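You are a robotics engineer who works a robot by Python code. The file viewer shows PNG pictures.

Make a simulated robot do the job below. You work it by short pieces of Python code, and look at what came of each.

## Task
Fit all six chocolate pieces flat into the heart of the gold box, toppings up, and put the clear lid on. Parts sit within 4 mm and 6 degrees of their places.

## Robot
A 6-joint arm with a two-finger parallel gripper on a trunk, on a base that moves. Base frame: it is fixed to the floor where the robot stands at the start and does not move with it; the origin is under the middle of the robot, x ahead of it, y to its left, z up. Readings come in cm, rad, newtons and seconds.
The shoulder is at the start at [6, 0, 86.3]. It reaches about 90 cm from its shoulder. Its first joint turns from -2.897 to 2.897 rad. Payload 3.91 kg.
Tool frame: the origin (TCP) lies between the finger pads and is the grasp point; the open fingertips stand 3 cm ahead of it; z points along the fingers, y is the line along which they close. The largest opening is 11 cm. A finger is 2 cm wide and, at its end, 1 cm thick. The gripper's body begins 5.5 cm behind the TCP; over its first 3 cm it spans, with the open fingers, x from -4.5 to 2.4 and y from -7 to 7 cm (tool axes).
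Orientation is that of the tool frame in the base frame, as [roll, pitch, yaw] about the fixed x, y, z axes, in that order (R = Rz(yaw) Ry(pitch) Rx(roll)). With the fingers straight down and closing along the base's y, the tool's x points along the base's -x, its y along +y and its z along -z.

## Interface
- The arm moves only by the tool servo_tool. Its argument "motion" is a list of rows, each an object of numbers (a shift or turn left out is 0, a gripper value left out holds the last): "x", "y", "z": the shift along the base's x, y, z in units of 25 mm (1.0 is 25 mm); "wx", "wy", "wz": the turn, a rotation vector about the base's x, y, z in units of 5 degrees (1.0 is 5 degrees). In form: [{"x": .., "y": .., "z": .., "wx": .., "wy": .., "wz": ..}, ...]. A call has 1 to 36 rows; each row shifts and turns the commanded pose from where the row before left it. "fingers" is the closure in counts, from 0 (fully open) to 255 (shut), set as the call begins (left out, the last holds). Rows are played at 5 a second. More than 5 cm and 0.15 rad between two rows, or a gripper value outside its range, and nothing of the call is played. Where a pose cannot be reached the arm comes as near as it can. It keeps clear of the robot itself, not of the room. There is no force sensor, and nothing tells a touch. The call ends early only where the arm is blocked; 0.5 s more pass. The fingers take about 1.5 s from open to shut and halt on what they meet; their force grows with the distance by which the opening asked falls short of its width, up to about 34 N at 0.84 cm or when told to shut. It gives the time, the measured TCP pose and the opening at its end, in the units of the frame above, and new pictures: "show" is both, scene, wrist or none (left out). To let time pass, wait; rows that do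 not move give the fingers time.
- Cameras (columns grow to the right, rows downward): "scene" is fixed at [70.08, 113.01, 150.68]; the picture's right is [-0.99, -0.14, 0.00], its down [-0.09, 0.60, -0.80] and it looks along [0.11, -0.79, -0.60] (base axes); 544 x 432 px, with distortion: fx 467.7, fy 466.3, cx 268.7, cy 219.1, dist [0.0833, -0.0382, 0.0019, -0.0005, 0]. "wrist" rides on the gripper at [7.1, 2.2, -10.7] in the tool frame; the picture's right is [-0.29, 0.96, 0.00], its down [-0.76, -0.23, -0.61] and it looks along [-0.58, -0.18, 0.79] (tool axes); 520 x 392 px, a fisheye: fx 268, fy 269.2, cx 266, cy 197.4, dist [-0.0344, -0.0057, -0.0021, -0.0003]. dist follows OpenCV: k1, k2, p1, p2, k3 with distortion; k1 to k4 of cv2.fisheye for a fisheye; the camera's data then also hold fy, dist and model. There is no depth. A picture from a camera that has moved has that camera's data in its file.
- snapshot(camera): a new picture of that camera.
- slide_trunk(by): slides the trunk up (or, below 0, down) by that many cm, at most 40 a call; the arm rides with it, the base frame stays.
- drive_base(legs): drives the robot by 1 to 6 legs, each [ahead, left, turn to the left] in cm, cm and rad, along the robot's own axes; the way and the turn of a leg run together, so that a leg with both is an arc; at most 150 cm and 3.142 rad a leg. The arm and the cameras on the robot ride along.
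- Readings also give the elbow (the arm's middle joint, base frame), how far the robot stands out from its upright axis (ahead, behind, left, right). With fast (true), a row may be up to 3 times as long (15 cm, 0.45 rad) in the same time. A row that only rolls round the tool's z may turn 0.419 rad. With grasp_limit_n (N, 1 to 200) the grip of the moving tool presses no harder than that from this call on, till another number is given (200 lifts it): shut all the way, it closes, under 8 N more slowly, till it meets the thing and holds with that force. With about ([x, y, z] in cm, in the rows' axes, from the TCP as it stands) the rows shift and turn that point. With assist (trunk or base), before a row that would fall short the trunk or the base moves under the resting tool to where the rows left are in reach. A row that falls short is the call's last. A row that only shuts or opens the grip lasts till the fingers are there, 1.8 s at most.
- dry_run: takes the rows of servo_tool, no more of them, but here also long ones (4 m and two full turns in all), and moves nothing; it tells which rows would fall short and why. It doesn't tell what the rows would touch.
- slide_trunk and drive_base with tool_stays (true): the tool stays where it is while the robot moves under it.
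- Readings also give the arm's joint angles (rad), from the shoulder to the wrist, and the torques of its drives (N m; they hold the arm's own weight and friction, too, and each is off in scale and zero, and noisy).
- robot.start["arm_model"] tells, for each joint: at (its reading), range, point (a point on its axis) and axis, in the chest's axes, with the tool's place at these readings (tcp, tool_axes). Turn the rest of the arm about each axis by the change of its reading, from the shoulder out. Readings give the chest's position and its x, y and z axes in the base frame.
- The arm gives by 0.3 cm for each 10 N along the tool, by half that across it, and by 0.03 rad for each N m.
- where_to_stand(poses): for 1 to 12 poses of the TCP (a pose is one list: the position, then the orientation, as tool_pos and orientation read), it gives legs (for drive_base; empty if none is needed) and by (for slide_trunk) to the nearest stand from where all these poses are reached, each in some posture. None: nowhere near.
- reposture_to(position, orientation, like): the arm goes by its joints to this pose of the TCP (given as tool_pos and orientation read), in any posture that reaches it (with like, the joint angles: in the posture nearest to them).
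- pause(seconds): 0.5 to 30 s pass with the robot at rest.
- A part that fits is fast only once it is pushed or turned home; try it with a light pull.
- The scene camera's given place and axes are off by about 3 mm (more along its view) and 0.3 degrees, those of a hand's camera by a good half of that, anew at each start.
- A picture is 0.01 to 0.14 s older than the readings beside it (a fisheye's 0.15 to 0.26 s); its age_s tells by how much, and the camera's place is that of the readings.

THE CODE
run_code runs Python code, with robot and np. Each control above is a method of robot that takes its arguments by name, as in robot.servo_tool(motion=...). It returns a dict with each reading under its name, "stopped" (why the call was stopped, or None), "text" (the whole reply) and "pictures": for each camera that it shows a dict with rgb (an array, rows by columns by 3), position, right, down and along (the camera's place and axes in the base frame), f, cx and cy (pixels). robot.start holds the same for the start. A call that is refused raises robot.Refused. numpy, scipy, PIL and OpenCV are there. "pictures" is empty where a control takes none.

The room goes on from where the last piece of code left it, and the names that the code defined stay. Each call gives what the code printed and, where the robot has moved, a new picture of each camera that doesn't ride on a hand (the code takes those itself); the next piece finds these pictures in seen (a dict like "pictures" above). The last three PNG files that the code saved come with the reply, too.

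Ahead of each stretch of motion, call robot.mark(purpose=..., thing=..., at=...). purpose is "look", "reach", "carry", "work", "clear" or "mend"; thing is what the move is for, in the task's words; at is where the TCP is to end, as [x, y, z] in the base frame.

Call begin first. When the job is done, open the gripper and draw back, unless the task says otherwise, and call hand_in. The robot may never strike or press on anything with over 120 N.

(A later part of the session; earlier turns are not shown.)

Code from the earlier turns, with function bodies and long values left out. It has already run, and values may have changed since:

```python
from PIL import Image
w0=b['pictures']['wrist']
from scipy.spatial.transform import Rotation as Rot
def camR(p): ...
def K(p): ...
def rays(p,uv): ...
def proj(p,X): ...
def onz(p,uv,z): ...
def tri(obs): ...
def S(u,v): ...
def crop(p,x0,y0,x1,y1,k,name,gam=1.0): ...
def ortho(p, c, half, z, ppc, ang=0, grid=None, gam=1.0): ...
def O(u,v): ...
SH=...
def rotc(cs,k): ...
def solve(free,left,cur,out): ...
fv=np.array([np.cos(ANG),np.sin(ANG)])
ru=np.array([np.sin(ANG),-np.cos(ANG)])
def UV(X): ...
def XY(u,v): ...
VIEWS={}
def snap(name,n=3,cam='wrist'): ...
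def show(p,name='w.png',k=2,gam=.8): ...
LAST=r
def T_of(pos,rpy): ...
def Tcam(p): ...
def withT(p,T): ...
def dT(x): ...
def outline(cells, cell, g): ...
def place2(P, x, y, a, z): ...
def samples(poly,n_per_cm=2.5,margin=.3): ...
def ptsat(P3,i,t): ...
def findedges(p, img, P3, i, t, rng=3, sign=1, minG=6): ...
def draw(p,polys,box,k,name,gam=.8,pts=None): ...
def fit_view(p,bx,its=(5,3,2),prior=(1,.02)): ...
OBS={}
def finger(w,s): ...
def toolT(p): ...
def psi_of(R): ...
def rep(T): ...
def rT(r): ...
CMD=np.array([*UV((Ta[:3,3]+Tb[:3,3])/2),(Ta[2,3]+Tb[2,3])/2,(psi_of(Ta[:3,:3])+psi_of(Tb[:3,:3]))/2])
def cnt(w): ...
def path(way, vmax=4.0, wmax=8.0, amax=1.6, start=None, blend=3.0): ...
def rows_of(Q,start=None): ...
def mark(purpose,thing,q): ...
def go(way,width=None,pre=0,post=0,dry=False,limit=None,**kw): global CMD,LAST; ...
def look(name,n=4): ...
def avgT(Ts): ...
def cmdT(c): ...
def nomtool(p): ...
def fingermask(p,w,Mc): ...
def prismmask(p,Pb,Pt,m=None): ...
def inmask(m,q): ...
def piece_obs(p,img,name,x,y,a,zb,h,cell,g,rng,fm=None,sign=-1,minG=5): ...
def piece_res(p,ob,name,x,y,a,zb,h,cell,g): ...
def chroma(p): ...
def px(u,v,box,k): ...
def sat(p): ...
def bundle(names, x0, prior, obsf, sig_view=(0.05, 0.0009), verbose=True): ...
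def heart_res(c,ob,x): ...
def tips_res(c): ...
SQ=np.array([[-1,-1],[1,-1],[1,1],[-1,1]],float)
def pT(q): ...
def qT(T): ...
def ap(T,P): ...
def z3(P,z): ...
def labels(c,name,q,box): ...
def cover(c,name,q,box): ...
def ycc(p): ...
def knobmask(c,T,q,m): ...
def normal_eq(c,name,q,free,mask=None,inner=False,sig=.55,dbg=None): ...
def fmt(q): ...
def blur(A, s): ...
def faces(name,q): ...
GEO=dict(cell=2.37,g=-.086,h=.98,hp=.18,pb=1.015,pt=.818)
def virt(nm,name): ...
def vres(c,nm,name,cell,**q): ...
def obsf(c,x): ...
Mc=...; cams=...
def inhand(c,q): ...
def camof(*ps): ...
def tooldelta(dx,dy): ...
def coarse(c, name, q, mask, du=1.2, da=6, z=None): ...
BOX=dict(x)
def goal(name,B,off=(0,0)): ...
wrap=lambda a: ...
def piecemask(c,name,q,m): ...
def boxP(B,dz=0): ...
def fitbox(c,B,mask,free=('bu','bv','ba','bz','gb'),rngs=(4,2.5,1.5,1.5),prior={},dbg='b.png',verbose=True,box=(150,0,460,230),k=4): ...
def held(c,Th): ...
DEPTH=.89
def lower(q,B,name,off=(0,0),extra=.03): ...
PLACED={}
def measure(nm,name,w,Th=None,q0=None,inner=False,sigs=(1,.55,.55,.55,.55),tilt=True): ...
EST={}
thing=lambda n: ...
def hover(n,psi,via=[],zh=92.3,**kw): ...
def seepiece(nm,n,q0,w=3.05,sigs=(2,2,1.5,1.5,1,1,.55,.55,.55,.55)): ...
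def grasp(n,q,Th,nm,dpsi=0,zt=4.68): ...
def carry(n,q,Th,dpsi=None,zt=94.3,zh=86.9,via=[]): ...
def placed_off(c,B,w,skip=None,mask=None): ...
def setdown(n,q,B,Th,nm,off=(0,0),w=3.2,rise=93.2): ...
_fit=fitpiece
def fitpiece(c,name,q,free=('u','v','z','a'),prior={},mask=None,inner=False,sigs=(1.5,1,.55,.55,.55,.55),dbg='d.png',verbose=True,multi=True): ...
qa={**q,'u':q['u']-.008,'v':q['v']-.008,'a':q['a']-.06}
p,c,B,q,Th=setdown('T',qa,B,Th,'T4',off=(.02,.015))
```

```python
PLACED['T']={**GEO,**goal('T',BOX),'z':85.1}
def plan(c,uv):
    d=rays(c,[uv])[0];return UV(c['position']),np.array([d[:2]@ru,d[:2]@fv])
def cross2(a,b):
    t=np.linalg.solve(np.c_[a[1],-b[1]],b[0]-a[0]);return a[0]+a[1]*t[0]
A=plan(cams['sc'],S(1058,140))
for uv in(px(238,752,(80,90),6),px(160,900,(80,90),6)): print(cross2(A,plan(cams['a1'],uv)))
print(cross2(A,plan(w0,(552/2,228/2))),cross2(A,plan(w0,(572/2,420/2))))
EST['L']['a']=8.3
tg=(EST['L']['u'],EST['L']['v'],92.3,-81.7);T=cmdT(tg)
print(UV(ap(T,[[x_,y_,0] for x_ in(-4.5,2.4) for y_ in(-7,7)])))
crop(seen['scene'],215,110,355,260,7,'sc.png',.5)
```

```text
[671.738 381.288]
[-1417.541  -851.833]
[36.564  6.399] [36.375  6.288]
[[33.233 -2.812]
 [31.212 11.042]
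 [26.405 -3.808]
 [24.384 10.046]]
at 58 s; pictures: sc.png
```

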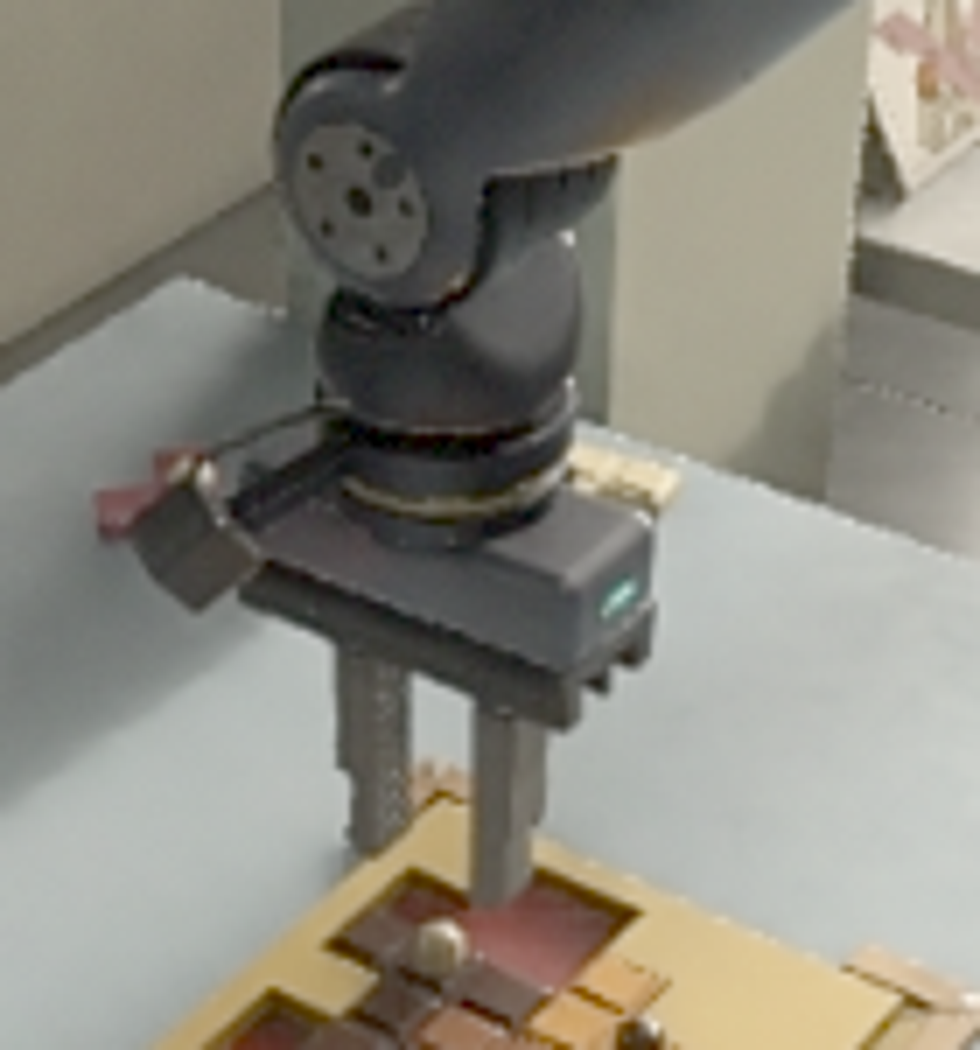

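```python
zw=93.2+20.5
X=UV(onz(cams['sc'],[px(360,200,(215,110),7),px(277,140,(215,110),7),px(615,165,(215,110),7)],zw));print(X-CMD[:2])
hw=abs(X[0,0]-CMD[0])+.5;sh=UV(np.array([40.8,58.65]))+[0,6];k=np.array(tg[:2]);d=(k-sh)/np.linalg.norm(k-sh);lat=np.array([d[1],-d[0]])
cor=np.array([36.4,6.3])-k;print('corner along, lateral',cor@d,cor@lat,'half width',hw,'housing corner',k+d*3.8+lat*hw)
```

```text
[[-4.314 -0.17 ]
 [-2.903  3.396]
 [ 0.85  -4.228]]
corner along, lateral 6.542618528345414 6.301747137058404 half width 4.81416606809041 housing corner [33.802  4.572]
at 58 s; pictures: none, as the robot has not moved
```

```python
hover('L',-81.7,via=[(15,-2.5,94,-86)],vmax=3.5,amax=1.2)
p,c,q,Th=seepiece('L1','L',EST['L']);crop(p,130,40,420,260,4,'w.png',.9)
```

```text
11 every row is in reach
rows 11 stopped None t 60.9 width 3.17 
 cmd [ 27.77    3.465  92.3   -81.7  ] 
 got uv [27.672  3.627] z 92.250 psi -81.97 tilt(u,v) [ 0.41  -0.034] 
 q [0.48, 0.908, 0.0, 1.178, -0.007, 1.052, 0.955] tau [-1.04, -19.48, -0.08, -5.92, 0.02, 0.02, 0.05] chest z 107.2
 cam->tool uv [27.475  3.559] z 92.302 psi -82.00 tilt(u,v) [0.256 0.04 ]
L u=27.972(0.015) v=3.584(0.006) z=84.709(0.031) a=6.639(0.113) rms [28.4  2.3  4.2] last step 0.05
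 piece origin in tool [-0.305 -0.01   7.576] piece z in tool (deg) [-0.22  -0.029] yaw -178.53
at 61 s; pictures: scene, d.png, w.png
```

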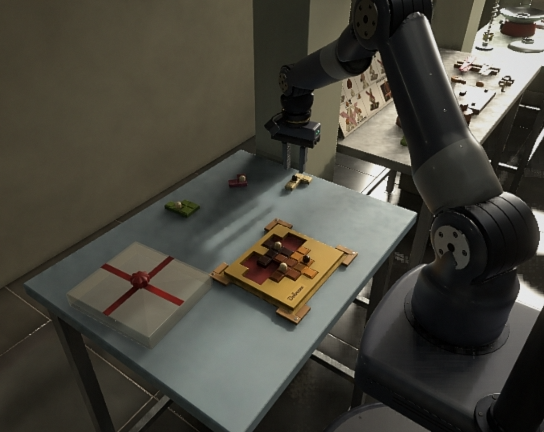

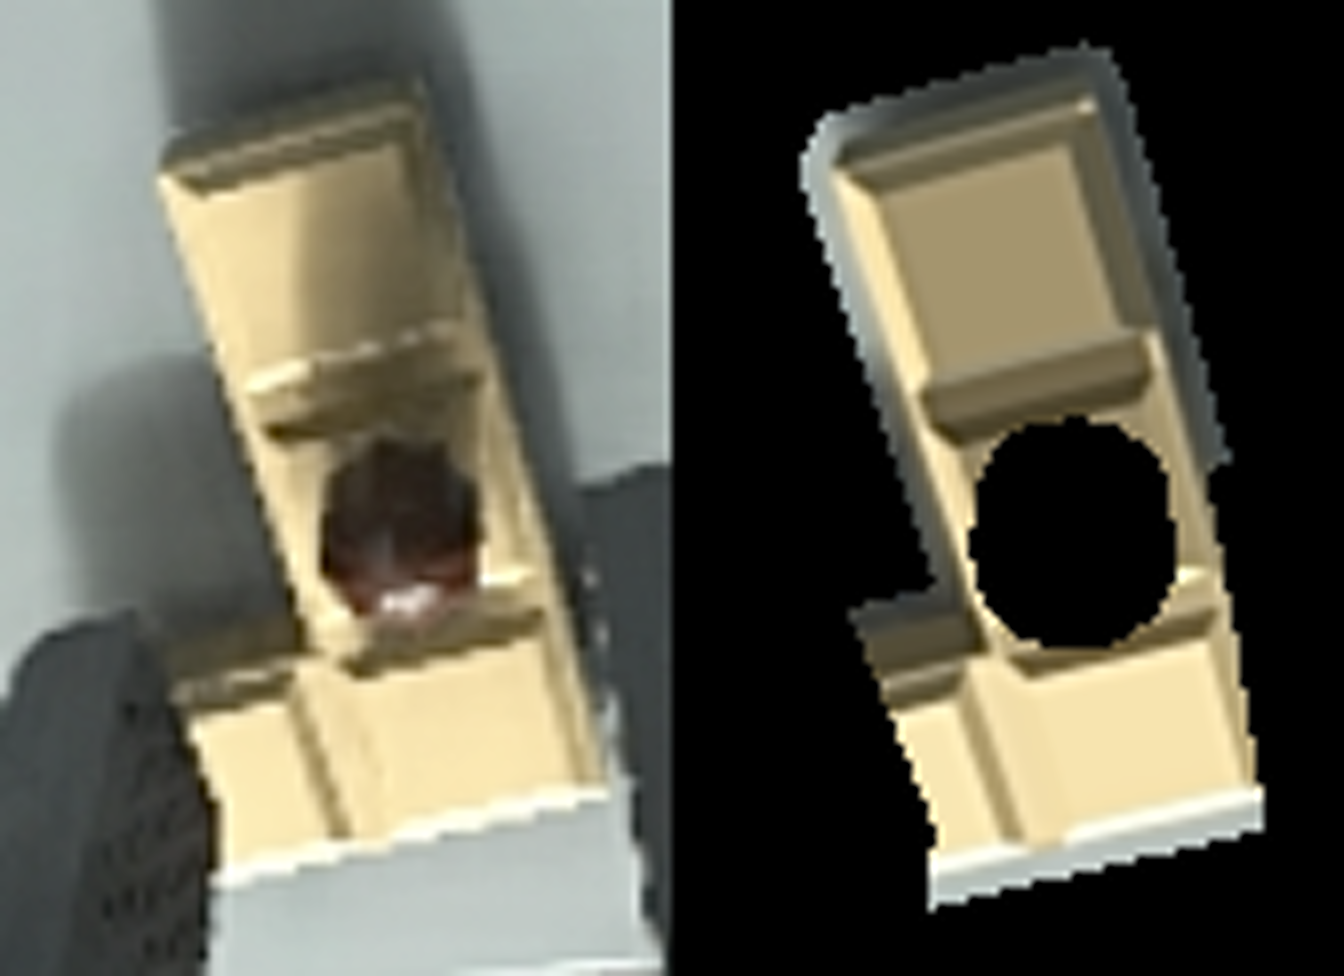

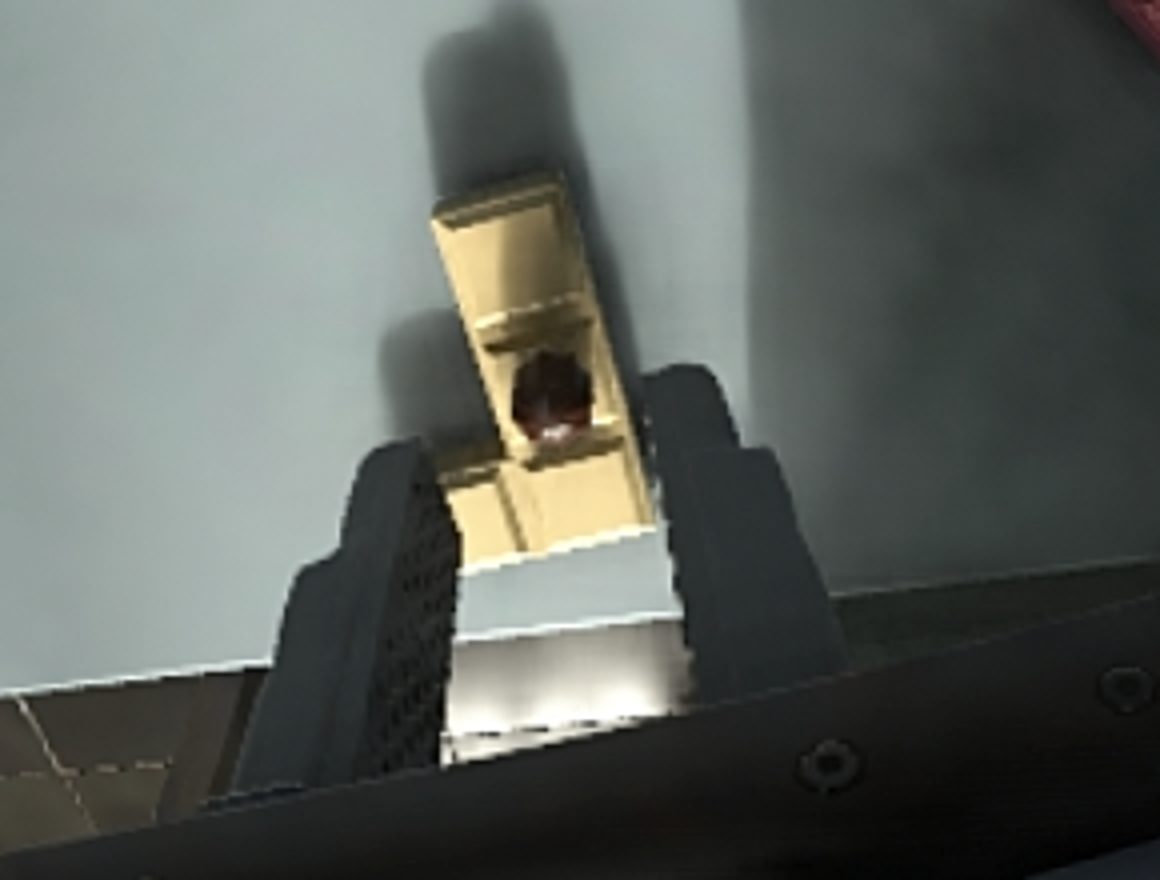

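```python
p,c,q,Th=grasp('L',q,Th,'L2',dpsi=-1.4,zt=4.62)
```

```text
rows 5 stopped None t 62.4 width 3.17 
 cmd [ 28.073   3.5    89.344 -83.1  ] 
 got uv [27.873  3.608] z 89.340 psi -83.06 tilt(u,v) [ 0.352 -0.049] 
 q [0.487, 0.96, 0.0, 1.18, -0.007, 0.998, 0.967] tau [-1.35, -19.85, -0.03, -5.74, 0.05, 0.04, 0.06] chest z 107.2
 cam->tool uv [27.857  3.53 ] z 89.181 psi -83.07 tilt(u,v) [ 0.304 -0.068]
L u=27.988(0.014) v=3.587(0.005) z=84.651(0.026) a=6.166(0.107) rms [28.6  2.5  4.7] last step 0.24
 piece origin in tool [-0.041  0.04   4.638] piece z in tool (deg) [-0.212 -0.065] yaw -179.24
rows 1 stopped None t 63.7 width 1.3 
 cmd [ 28.073   3.5    89.344 -83.1  ] 
 got uv [27.861  3.523] z 89.420 psi -83.00 tilt(u,v) [0.216 0.119] 
 q [0.487, 0.958, 0.0, 1.183, -0.002, 0.997, 0.962] tau [-0.74, -18.63, -0.01, -4.7, -0.05, 0.09, 0.0] chest z 107.2
 cam->tool uv [27.828  3.624] z 89.439 psi -82.98 tilt(u,v) [0.074 0.038]
L u=28.375(0.015) v=3.422(0.009) z=84.231(0.034) a=4.394(0.147) rms [10.8  0.8  1.4] last step 0.69
 piece origin in tool [-0.427 -0.185  5.171] piece z in tool (deg) [-0.103  0.04 ] yaw -177.42
at 64 s; pictures: scene, d.png
```

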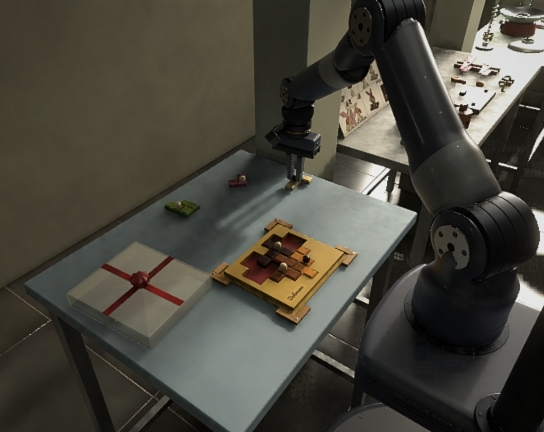

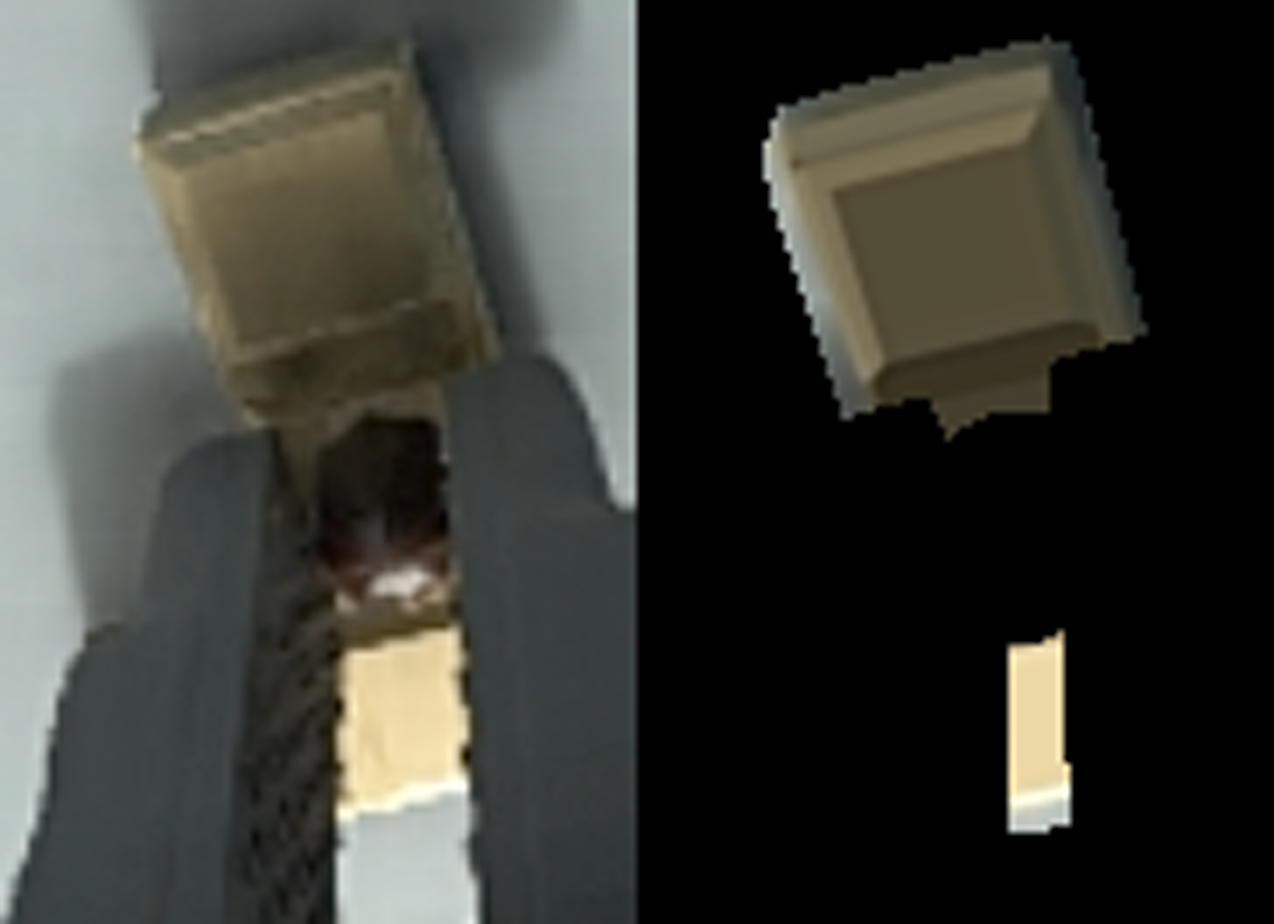

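```python
def Tin(x_,y_,z_,yaw,Rref):
    T=np.eye(4);T[:3,:3]=Rot.from_euler('z',np.radians(yaw)).as_matrix()@Rref;T[:3,3]=[x_,y_,z_];return T
pa=VIEWS['L2a'];ca=camof(pa)
qa=fitpiece(ca,'L',dict(u=27.988,v=3.587,z=84.651,a=6.17),mask=fingermask(pa,3.05,Mc),dbg=None,multi=False,sigs=(.55,)*3);Ta=inhand(ca,qa)
T0=Ta.copy();T0[1,3]=-.025;fm=fingermask(p,1.29,Mc)
q0=held(c,T0)
q=fitpiece(c,'L',q0,free=('u','v','a'),mask=fm,multi=False,sigs=(.8,.8,.55,.55,.55,.55));Th=inhand(c,q)
def wire(name,q,col=(0,255,255)):
    q={**GEO,**q};T=pT(q);P=outline(SH[name],q['cell'],q['g'])
    return [(ap(T,z3(P,q['h'])),col),(ap(T,z3(P,0)),(0,0,255))]+[(ap(T,z3(SQ*q['pt']+np.array(cc)*q['cell'],q['h']+q['hp'])),(255,0,0)) for cc in SH[name]]
a=draw(ca,wire('L',qa),(222,85,302,210),8,None,.6);b=draw(c,wire('L',q),(222,85,302,210),8,None,.6)
Image.fromarray(np.hstack([a,b])).save('o.png')
```

```text
L u=27.973(0.014) v=3.592(0.005) z=84.678(0.026) a=6.127(0.110) rms [28.5  2.5  4.7] last step 0.59
 piece origin in tool [-0.027  0.046  4.611] piece z in tool (deg) [-0.212 -0.065] yaw -179.2
L u=27.981(0.005) v=3.497(0.007) a=4.805(0.127) rms [12.2  1.   1.6] last step 0.66
 piece origin in tool [-0.045 -0.062  4.611] piece z in tool (deg) [-0.212 -0.065] yaw -177.83
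at 64 s; pictures: d.png, o.png
```

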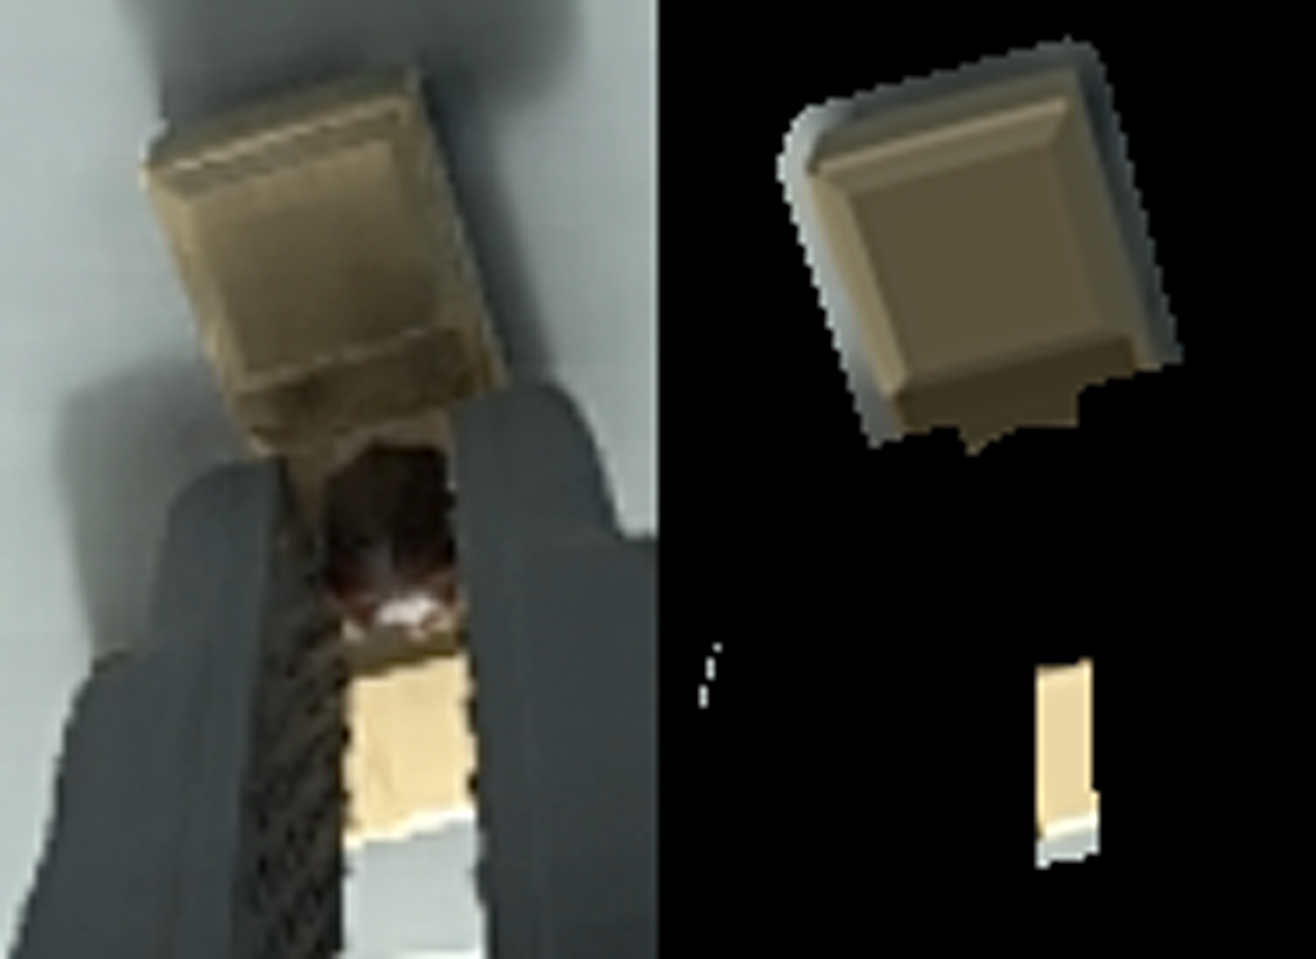

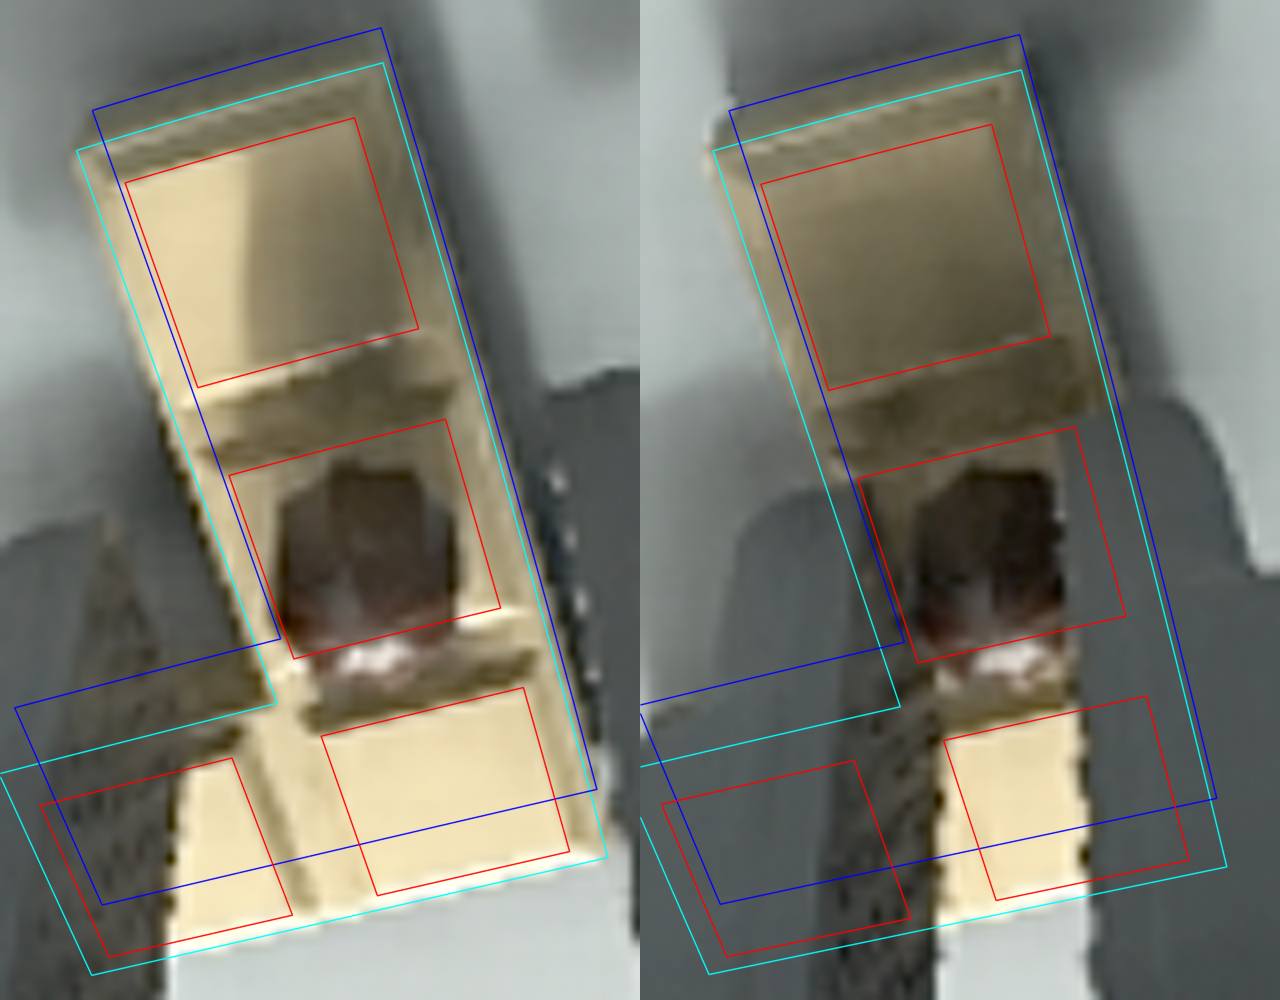

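```python
HOLD=Th
g=goal('L',BOX);psi=CMD[3]+wrap(g['a']-q['a']-.3);print(g,psi)
o=cmdT([0,0,0,psi])[:3,:3]@[Th[0,3],-.03,0]
tg=(g['u']-o[:2]@ru,g['v']-o[:2]@fv,86.9+Th[2,3],psi)
way=[(CMD[0]-.3,CMD[1],93.2,CMD[3]+1),(20,0,94.3,-58),(tg[0],tg[1],94.3,psi-2),tg]
go(way,dry=True,blend=2.2);mark('carry',thing('L'),tg);go(way,blend=2.2)
def measure_fixed(nm,n,Th,box=(222,85,302,210)):
    p=look(nm);c=camof(p);fm=fingermask(p,1.29,Mc);qh=held(c,Th)
    m=piecemask(c,n,{**qh,'z':qh['z']+.9,'h':.1} if qh['z']<85.6 else qh,fm.copy())
    for k,qq in PLACED.items(): knobmask(c,pT(qq),GEO,m)
    B,OBS[nm]=fitbox(c,BOX,m,free=('bu','bv','ba','bz'));g=goal(n,B)
    rel=lambda q:'du %.3f dv %.3f da %.2f  above floor %.3f'%(q['u']-g['u'],q['v']-g['v'],wrap(q['a']-g['a']),q['z']-B['bz']+DEPTH)
    print('by the earlier hold',rel(qh))
    q=fitpiece(c,n,qh,free=('u','v','a'),mask=fm,multi=False,sigs=(.8,.55,.55,.55,.55,.55));Tq=inhand(c,q);print(rel(q))
    draw(c,wire(n,q),box,8,'o.png',.7)
    return p,c,B,q,Tq
p,c,B,q,Th=measure_fixed('L3','L',HOLD)
q4=fitpiece(c,'L',q,mask=fingermask(p,1.29,Mc),multi=False,sigs=(.55,)*5,dbg=None);inhand(c,q4)
placed_off(c,B,1.29,mask=piecemask(c,'L',q,fingermask(c,1.29,Mc)))
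```

```text
{'u': np.float64(-4.463900941313341), 'v': np.float64(-10.772505098723336), 'a': 179.55} 91.34501446833703
26 every row is in reach
rows 26 stopped None t 69.9 width 1.3 
 cmd [ -4.418 -10.801  91.511  91.345] 
 got uv [ -4.716 -10.865] z 91.620 psi 91.19 tilt(u,v) [-0.171 -0.038] 
 q [-0.194, 0.534, 0.0, 1.925, 0.005, 0.684, -1.405] tau [-0.47, -12.13, -0.08, -4.3, 0.09, 0.11, -0.02] chest z 107.17
 cam->tool uv [ -4.669 -10.836] z 91.496 psi 91.20 tilt(u,v) [-0.103 -0.195]
box bu=0.250(0.006) bv=-10.799(0.004) ba=-0.616(0.045) bz=86.034(0.010) n 184 mad px 0.10
by the earlier hold du -0.131 dv -0.032 da -0.31  above floor 1.788
L u=-4.618(0.002) v=-10.818(0.005) a=180.690(0.094) rms [13.8  1.6  2.1] last step 0.15
 piece origin in tool [-0.009 -0.022  4.611] piece z in tool (deg) [-0.212 -0.065] yaw -179.44
du -0.095 dv -0.071 da 1.31  above floor 1.788
L u=-4.621(0.006) v=-10.822(0.006) z=86.922(0.016) a=180.774(0.087) rms [13.7  1.6  2.1] last step 0.08
 piece origin in tool [-0.013 -0.018  4.62 ] piece z in tool (deg) [-0.212 -0.065] yaw -179.53
  W: du -0.056 dv 0.030 da -0.38
  F: du 0.044 dv 0.049 da -0.22
  T: du 0.004 dv -0.033 da -0.46
at 70 s; pictures: scene, b.png, d.png, o.png
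```

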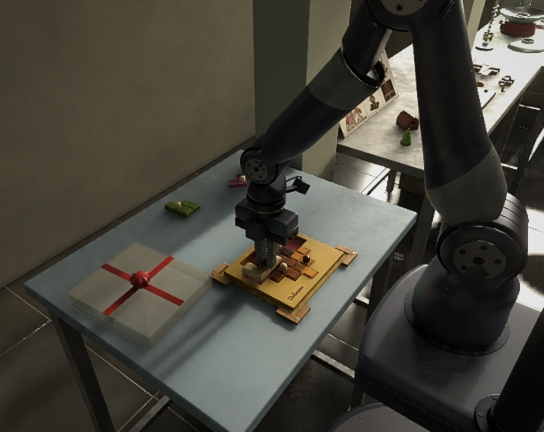

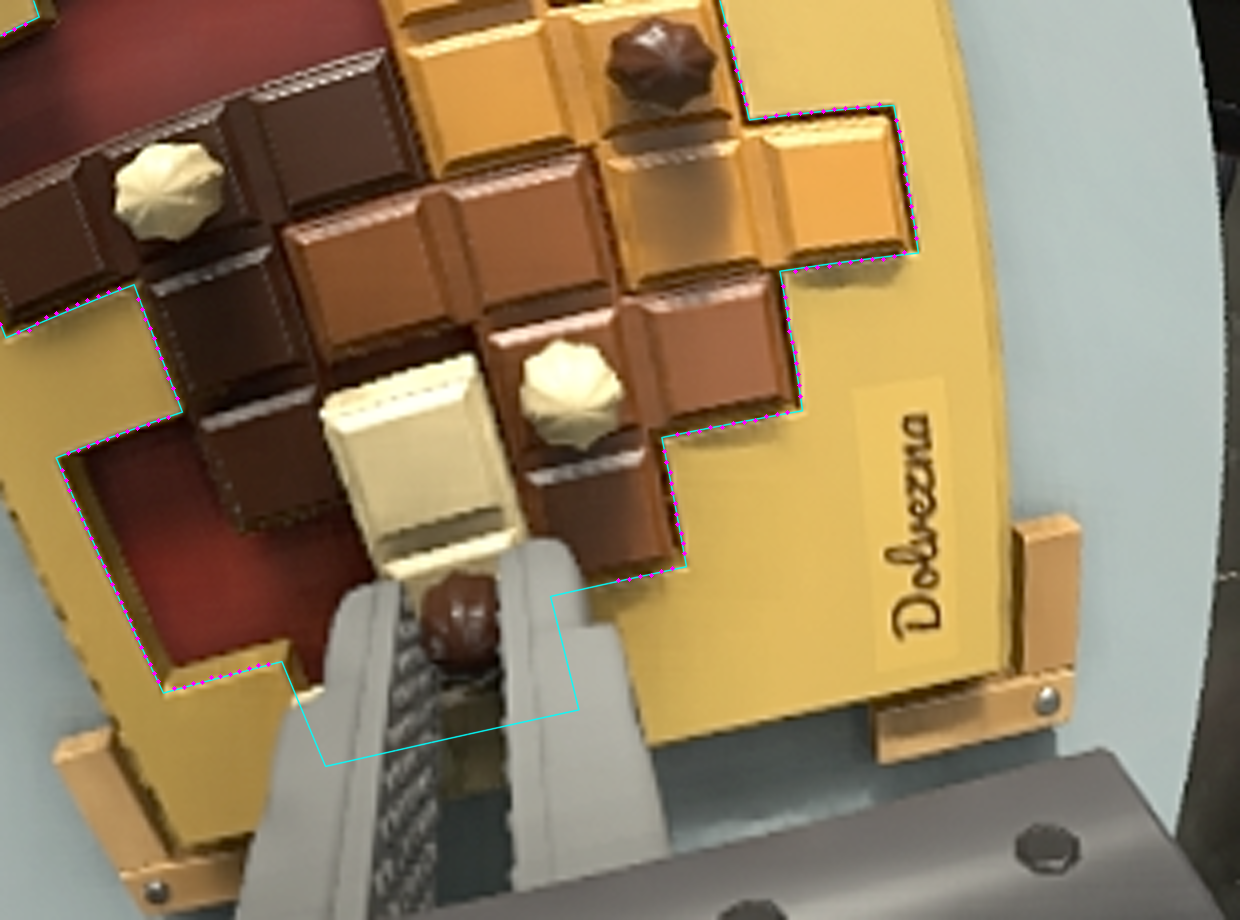

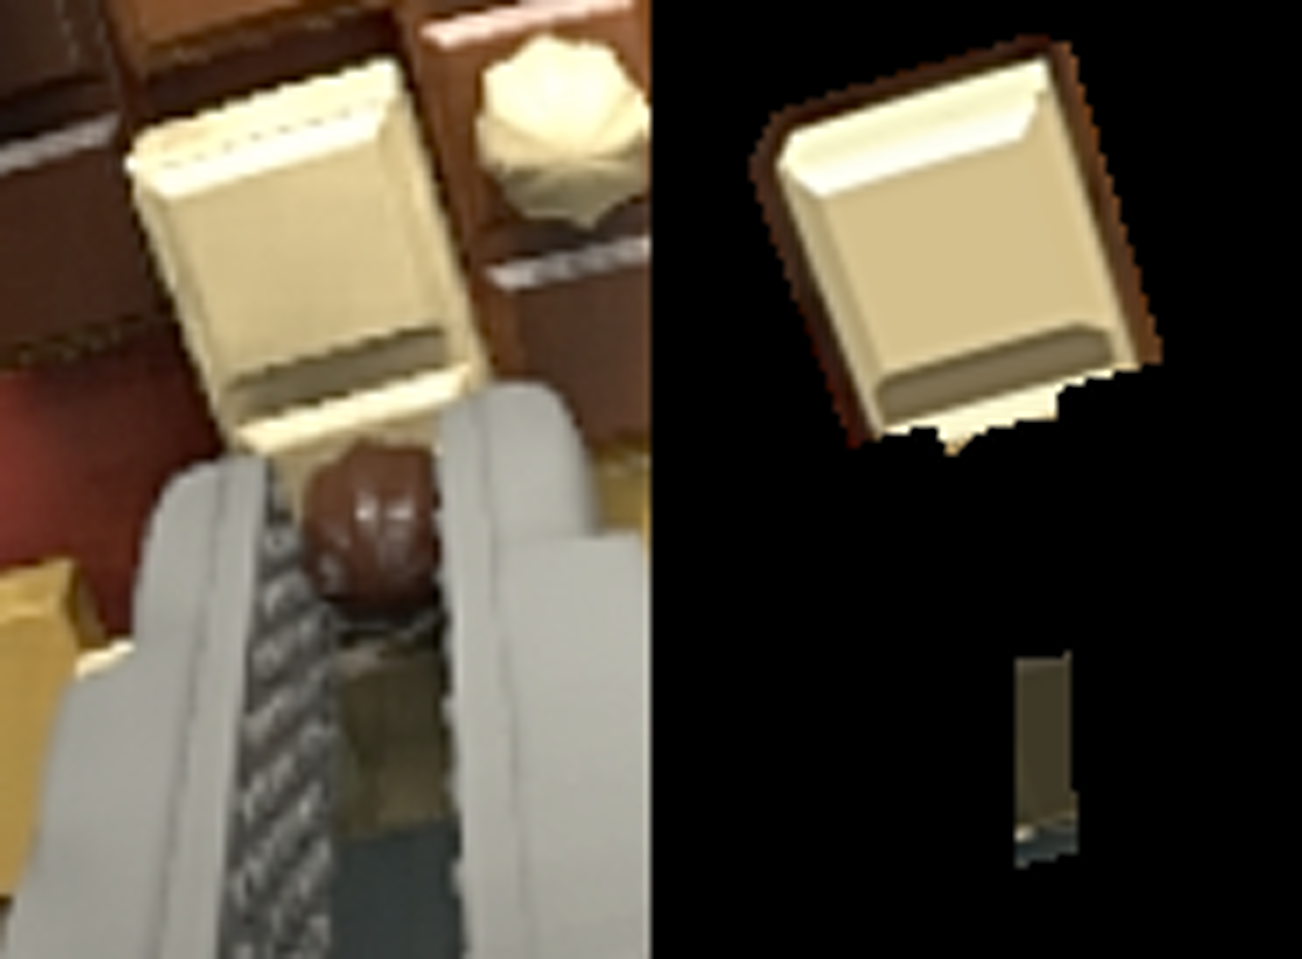

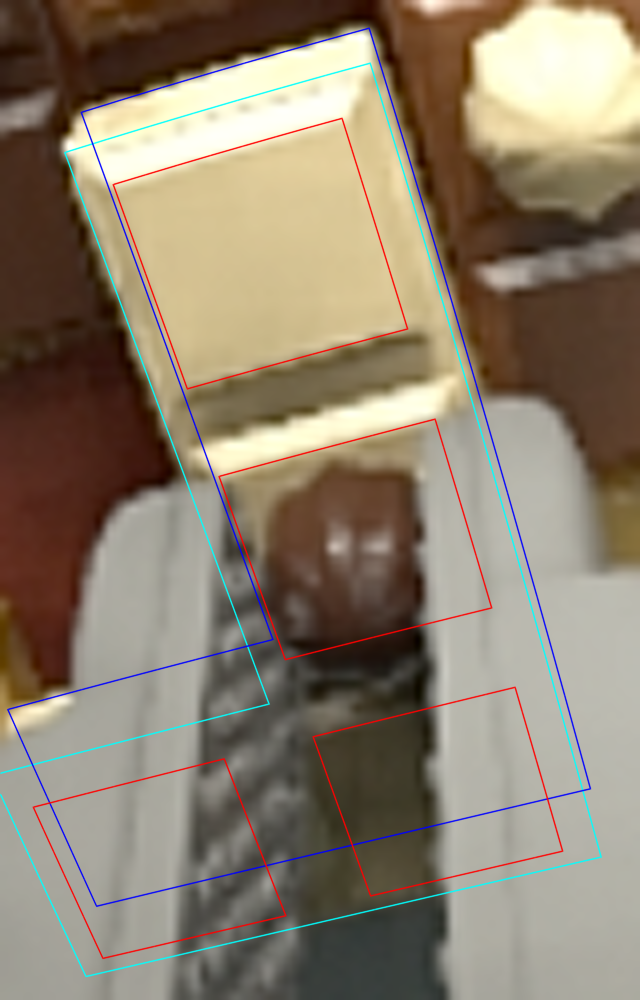

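```python
way=lower(q,B,'L',(-.02,.015),extra=.08);mark('carry',thing('L'),way[-1]);go(way,blend=.2,vmax=.5,amax=.3)
p,c,B,q,Th=measure_fixed('L4a','L',Th)
if q['z']-B['bz']+DEPTH<.3:
    tg=(CMD[0],CMD[1],93.2,CMD[3]);mark('clear',thing('L'),tg);go([tg],width=3.2,pre=2)
    p,c,B,q,Th=measure('L4b','L',3.05,q0={**q,'z':85.1,'tx':0,'ty':0},inner=True);PLACED['L']={**GEO,**goal('L',BOX),'z':85.1}
    placed_off(c,B,3.05)
```

```text
shift [ 0.075  0.086 -1.868 -1.306]
rows 6 stopped None t 71.5 width 1.3 
 cmd [ -4.343 -10.716  89.643  90.039] 
 got uv [ -4.615 -10.711] z 89.790 psi 89.93 tilt(u,v) [-0.172 -0.091] 
 q [-0.192, 0.585, 0.0, 1.929, 0.005, 0.63, -1.381] tau [-1.07, -10.7, -0.06, -2.9, 0.0, -0.02, 0.09] chest z 107.18
 cam->tool uv [ -4.492 -10.574] z 89.780 psi 89.88 tilt(u,v) [ 0.059 -0.067]
box bu=0.235(0.005) bv=-10.813(0.004) ba=-0.952(0.042) bz=85.970(0.008) n 184 mad px 0.11
by the earlier hold du 0.043 dv 0.085 da 0.35  above floor 0.047
L u=-4.485(0.002) v=-10.656(0.006) a=179.444(0.117) rms [15.   1.1  1.5] last step 0.03
 piece origin in tool [ 0.001 -0.016  4.611] piece z in tool (deg) [-0.212 -0.065] yaw -179.49
du 0.054 dv 0.078 da 0.40  above floor 0.047
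rows 5 stopped None t 73.1 width 3.16 
 cmd [ -4.343 -10.716  93.2    90.039] 
 got uv [ -4.666 -10.614] z 93.140 psi 89.93 tilt(u,v) [-0.172 -0.091] 
 q [-0.195, 0.494, 0.0, 1.913, 0.003, 0.735, -1.375] tau [-1.03, -10.95, -0.11, -4.53, 0.0, 0.07, 0.06] chest z 107.17
 cam->tool uv [ -4.66  -10.597] z 93.159 psi 89.88 tilt(u,v) [ 0.065 -0.077]
box bu=0.148(0.006) bv=-10.680(0.004) ba=-0.518(0.045) bz=86.207(0.012) n 180 mad px 0.10
L u=-4.646(0.014) v=-10.504(0.008) z=85.208(0.041) a=178.920(0.131) rms [18.   1.7  2.7] last step 0.7
 piece origin in tool [-0.085 -0.145  7.959] piece z in tool (deg) [-0.036  0.056] yaw -178.97
  off from place: du -0.020 dv 0.133 da -0.56  above floor -0.109
L u=-4.706(0.026) v=-10.427(0.015) z=85.096(0.048) a=178.535(0.148) tx=3.111(0.648) ty=0.792(0.511) rms [17.5  1.7  2.6] last step 0.72
  off from place: du -0.080 dv 0.210 da -0.95  above floor -0.221
  W: du -0.053 dv 0.034 da -0.37
  F: du 0.045 dv 0.054 da -0.27
  T: du 0.004 dv -0.015 da -0.60
  L: du 0.017 dv 0.116 da -0.51
at 73 s; pictures: scene, o.png, b.png, d.png
```

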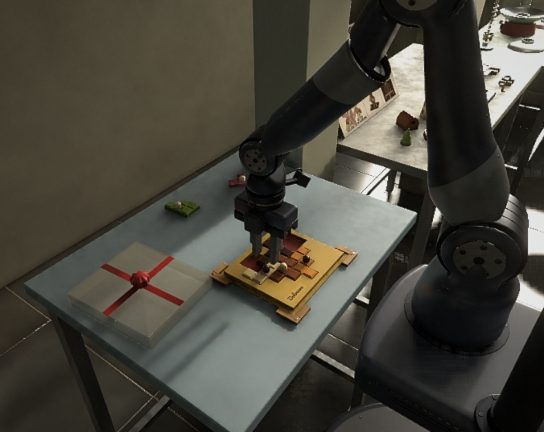

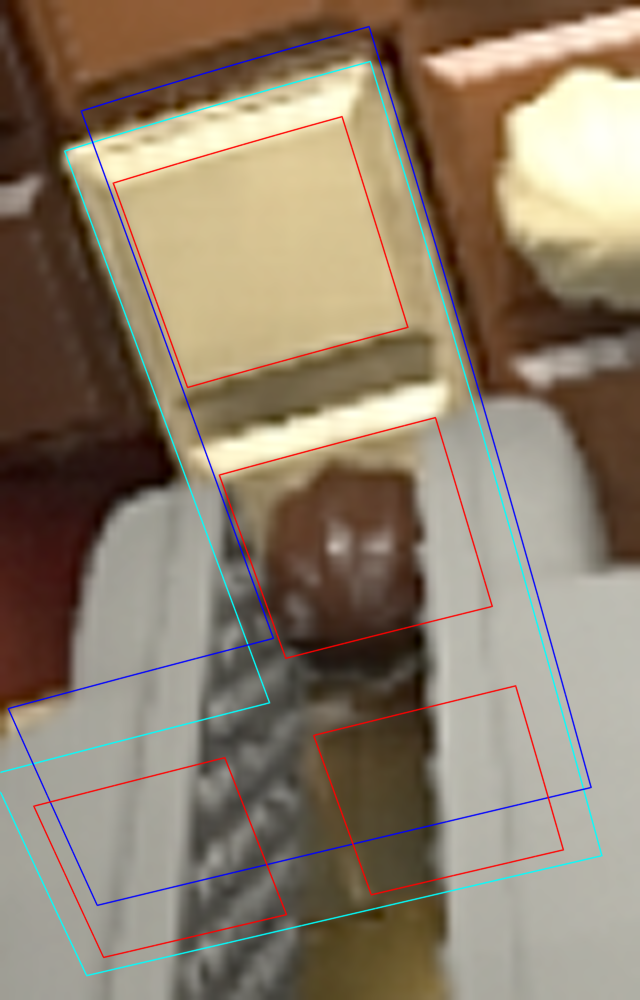

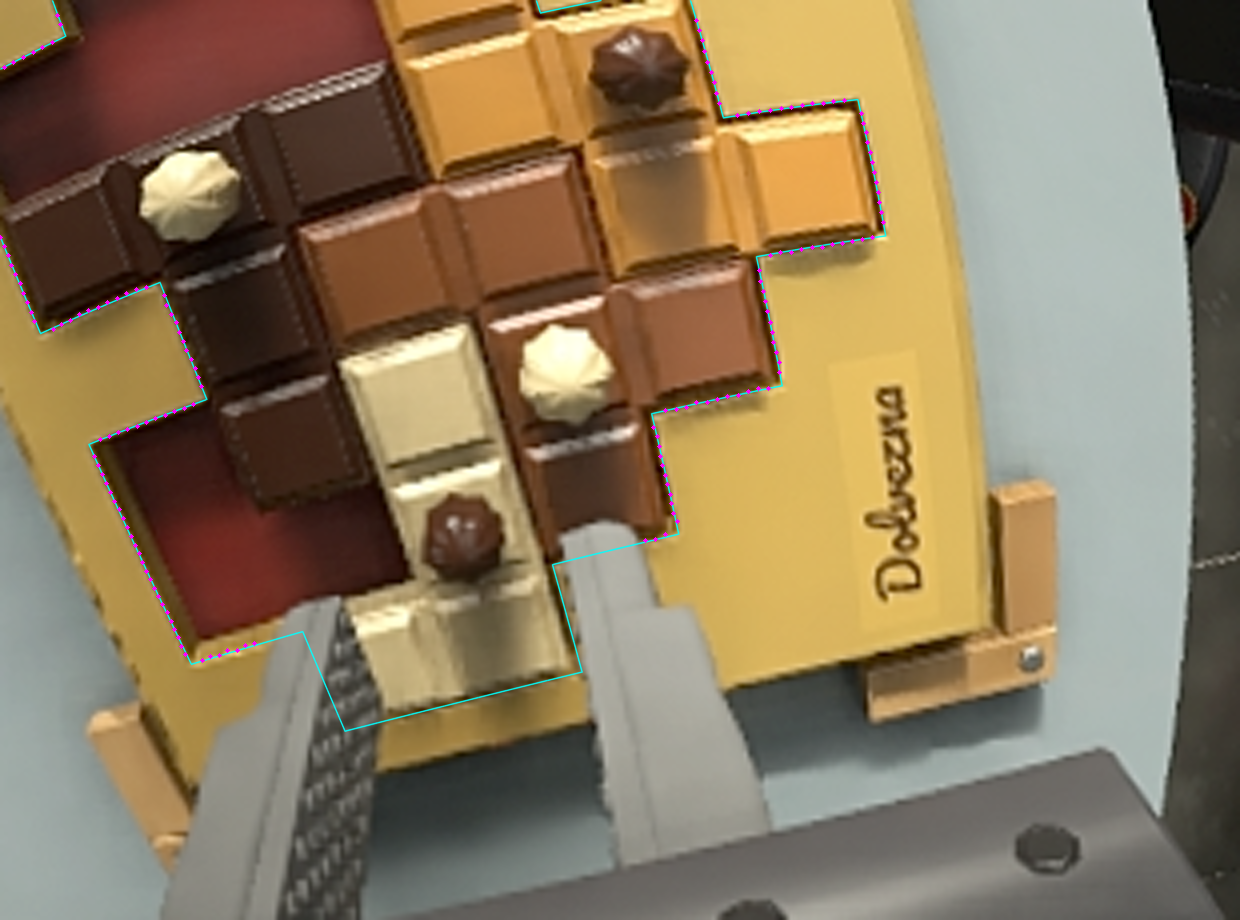

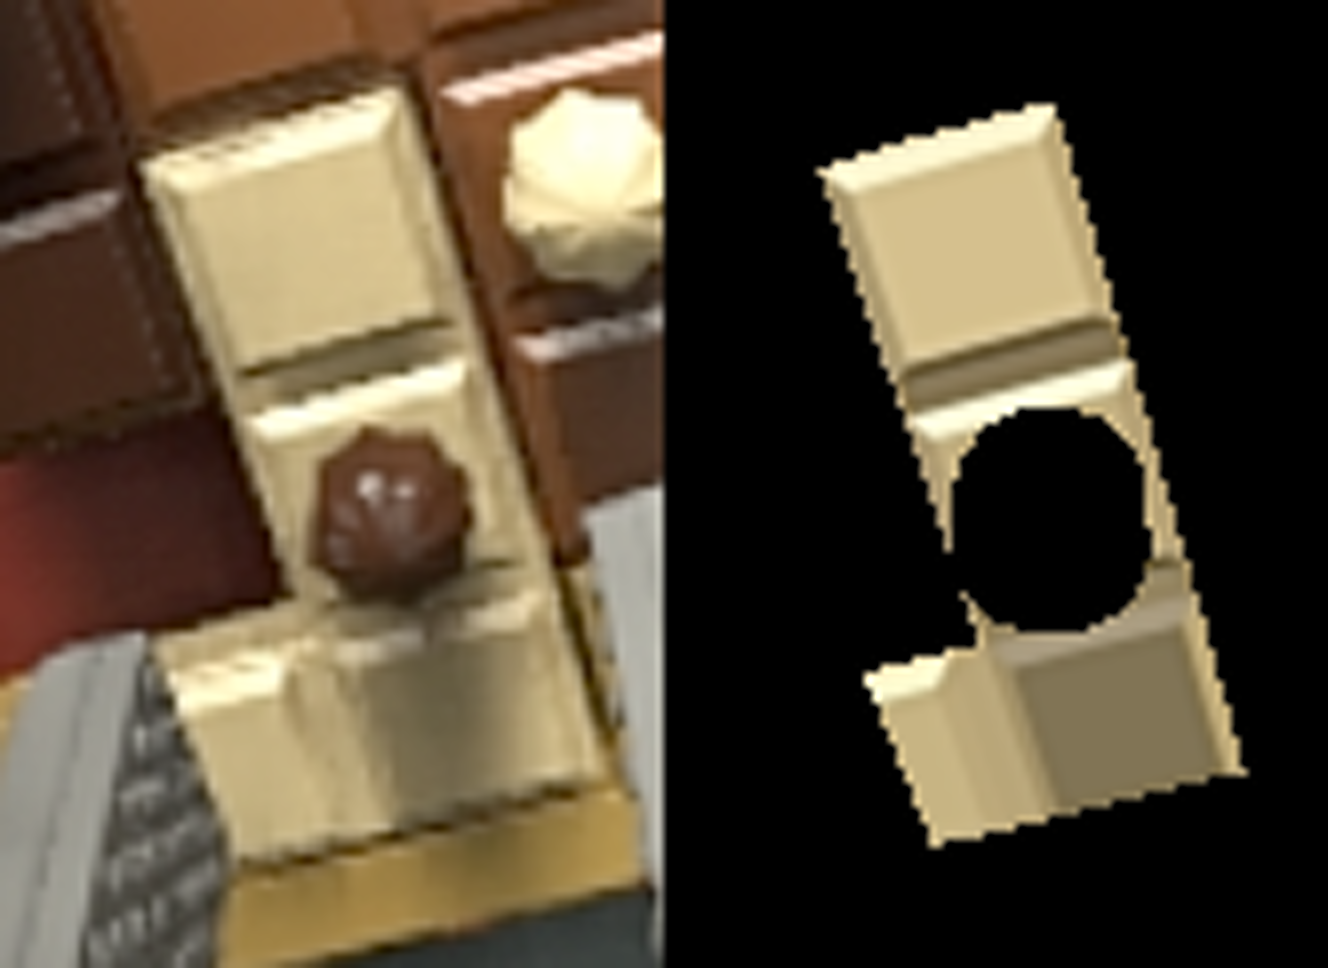

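```python
hover('P',92.4,via=[(-1.5,4,94.5,91)],vmax=4.5)
p,c,q,Th=seepiece('P1','P',EST['P'])
```

```text
10 every row is in reach
rows 10 stopped None t 75.5 width 3.16 
 cmd [ 1.694 19.339 92.3   92.4  ] 
 got uv [ 1.557 19.424] z 92.330 psi 92.39 tilt(u,v) [ 0.066 -0.203] 
 q [-0.01, 1.175, 0.0, 0.641, -0.002, 1.326, -1.602] tau [-1.07, -22.92, 0.03, -6.75, -0.04, -0.03, 0.05] chest z 107.27
 cam->tool uv [ 1.648 19.461] z 92.308 psi 92.45 tilt(u,v) [ 0.208 -0.183]
P u=1.688(0.005) v=19.756(0.004) z=84.714(0.015) a=2.821(0.042) rms [7.9 0.3 1.2] last step 0.16
 piece origin in tool [ 0.058 -0.363  7.598] piece z in tool (deg) [0.086 0.132] yaw -0.41
at 76 s; pictures: scene, d.png
```

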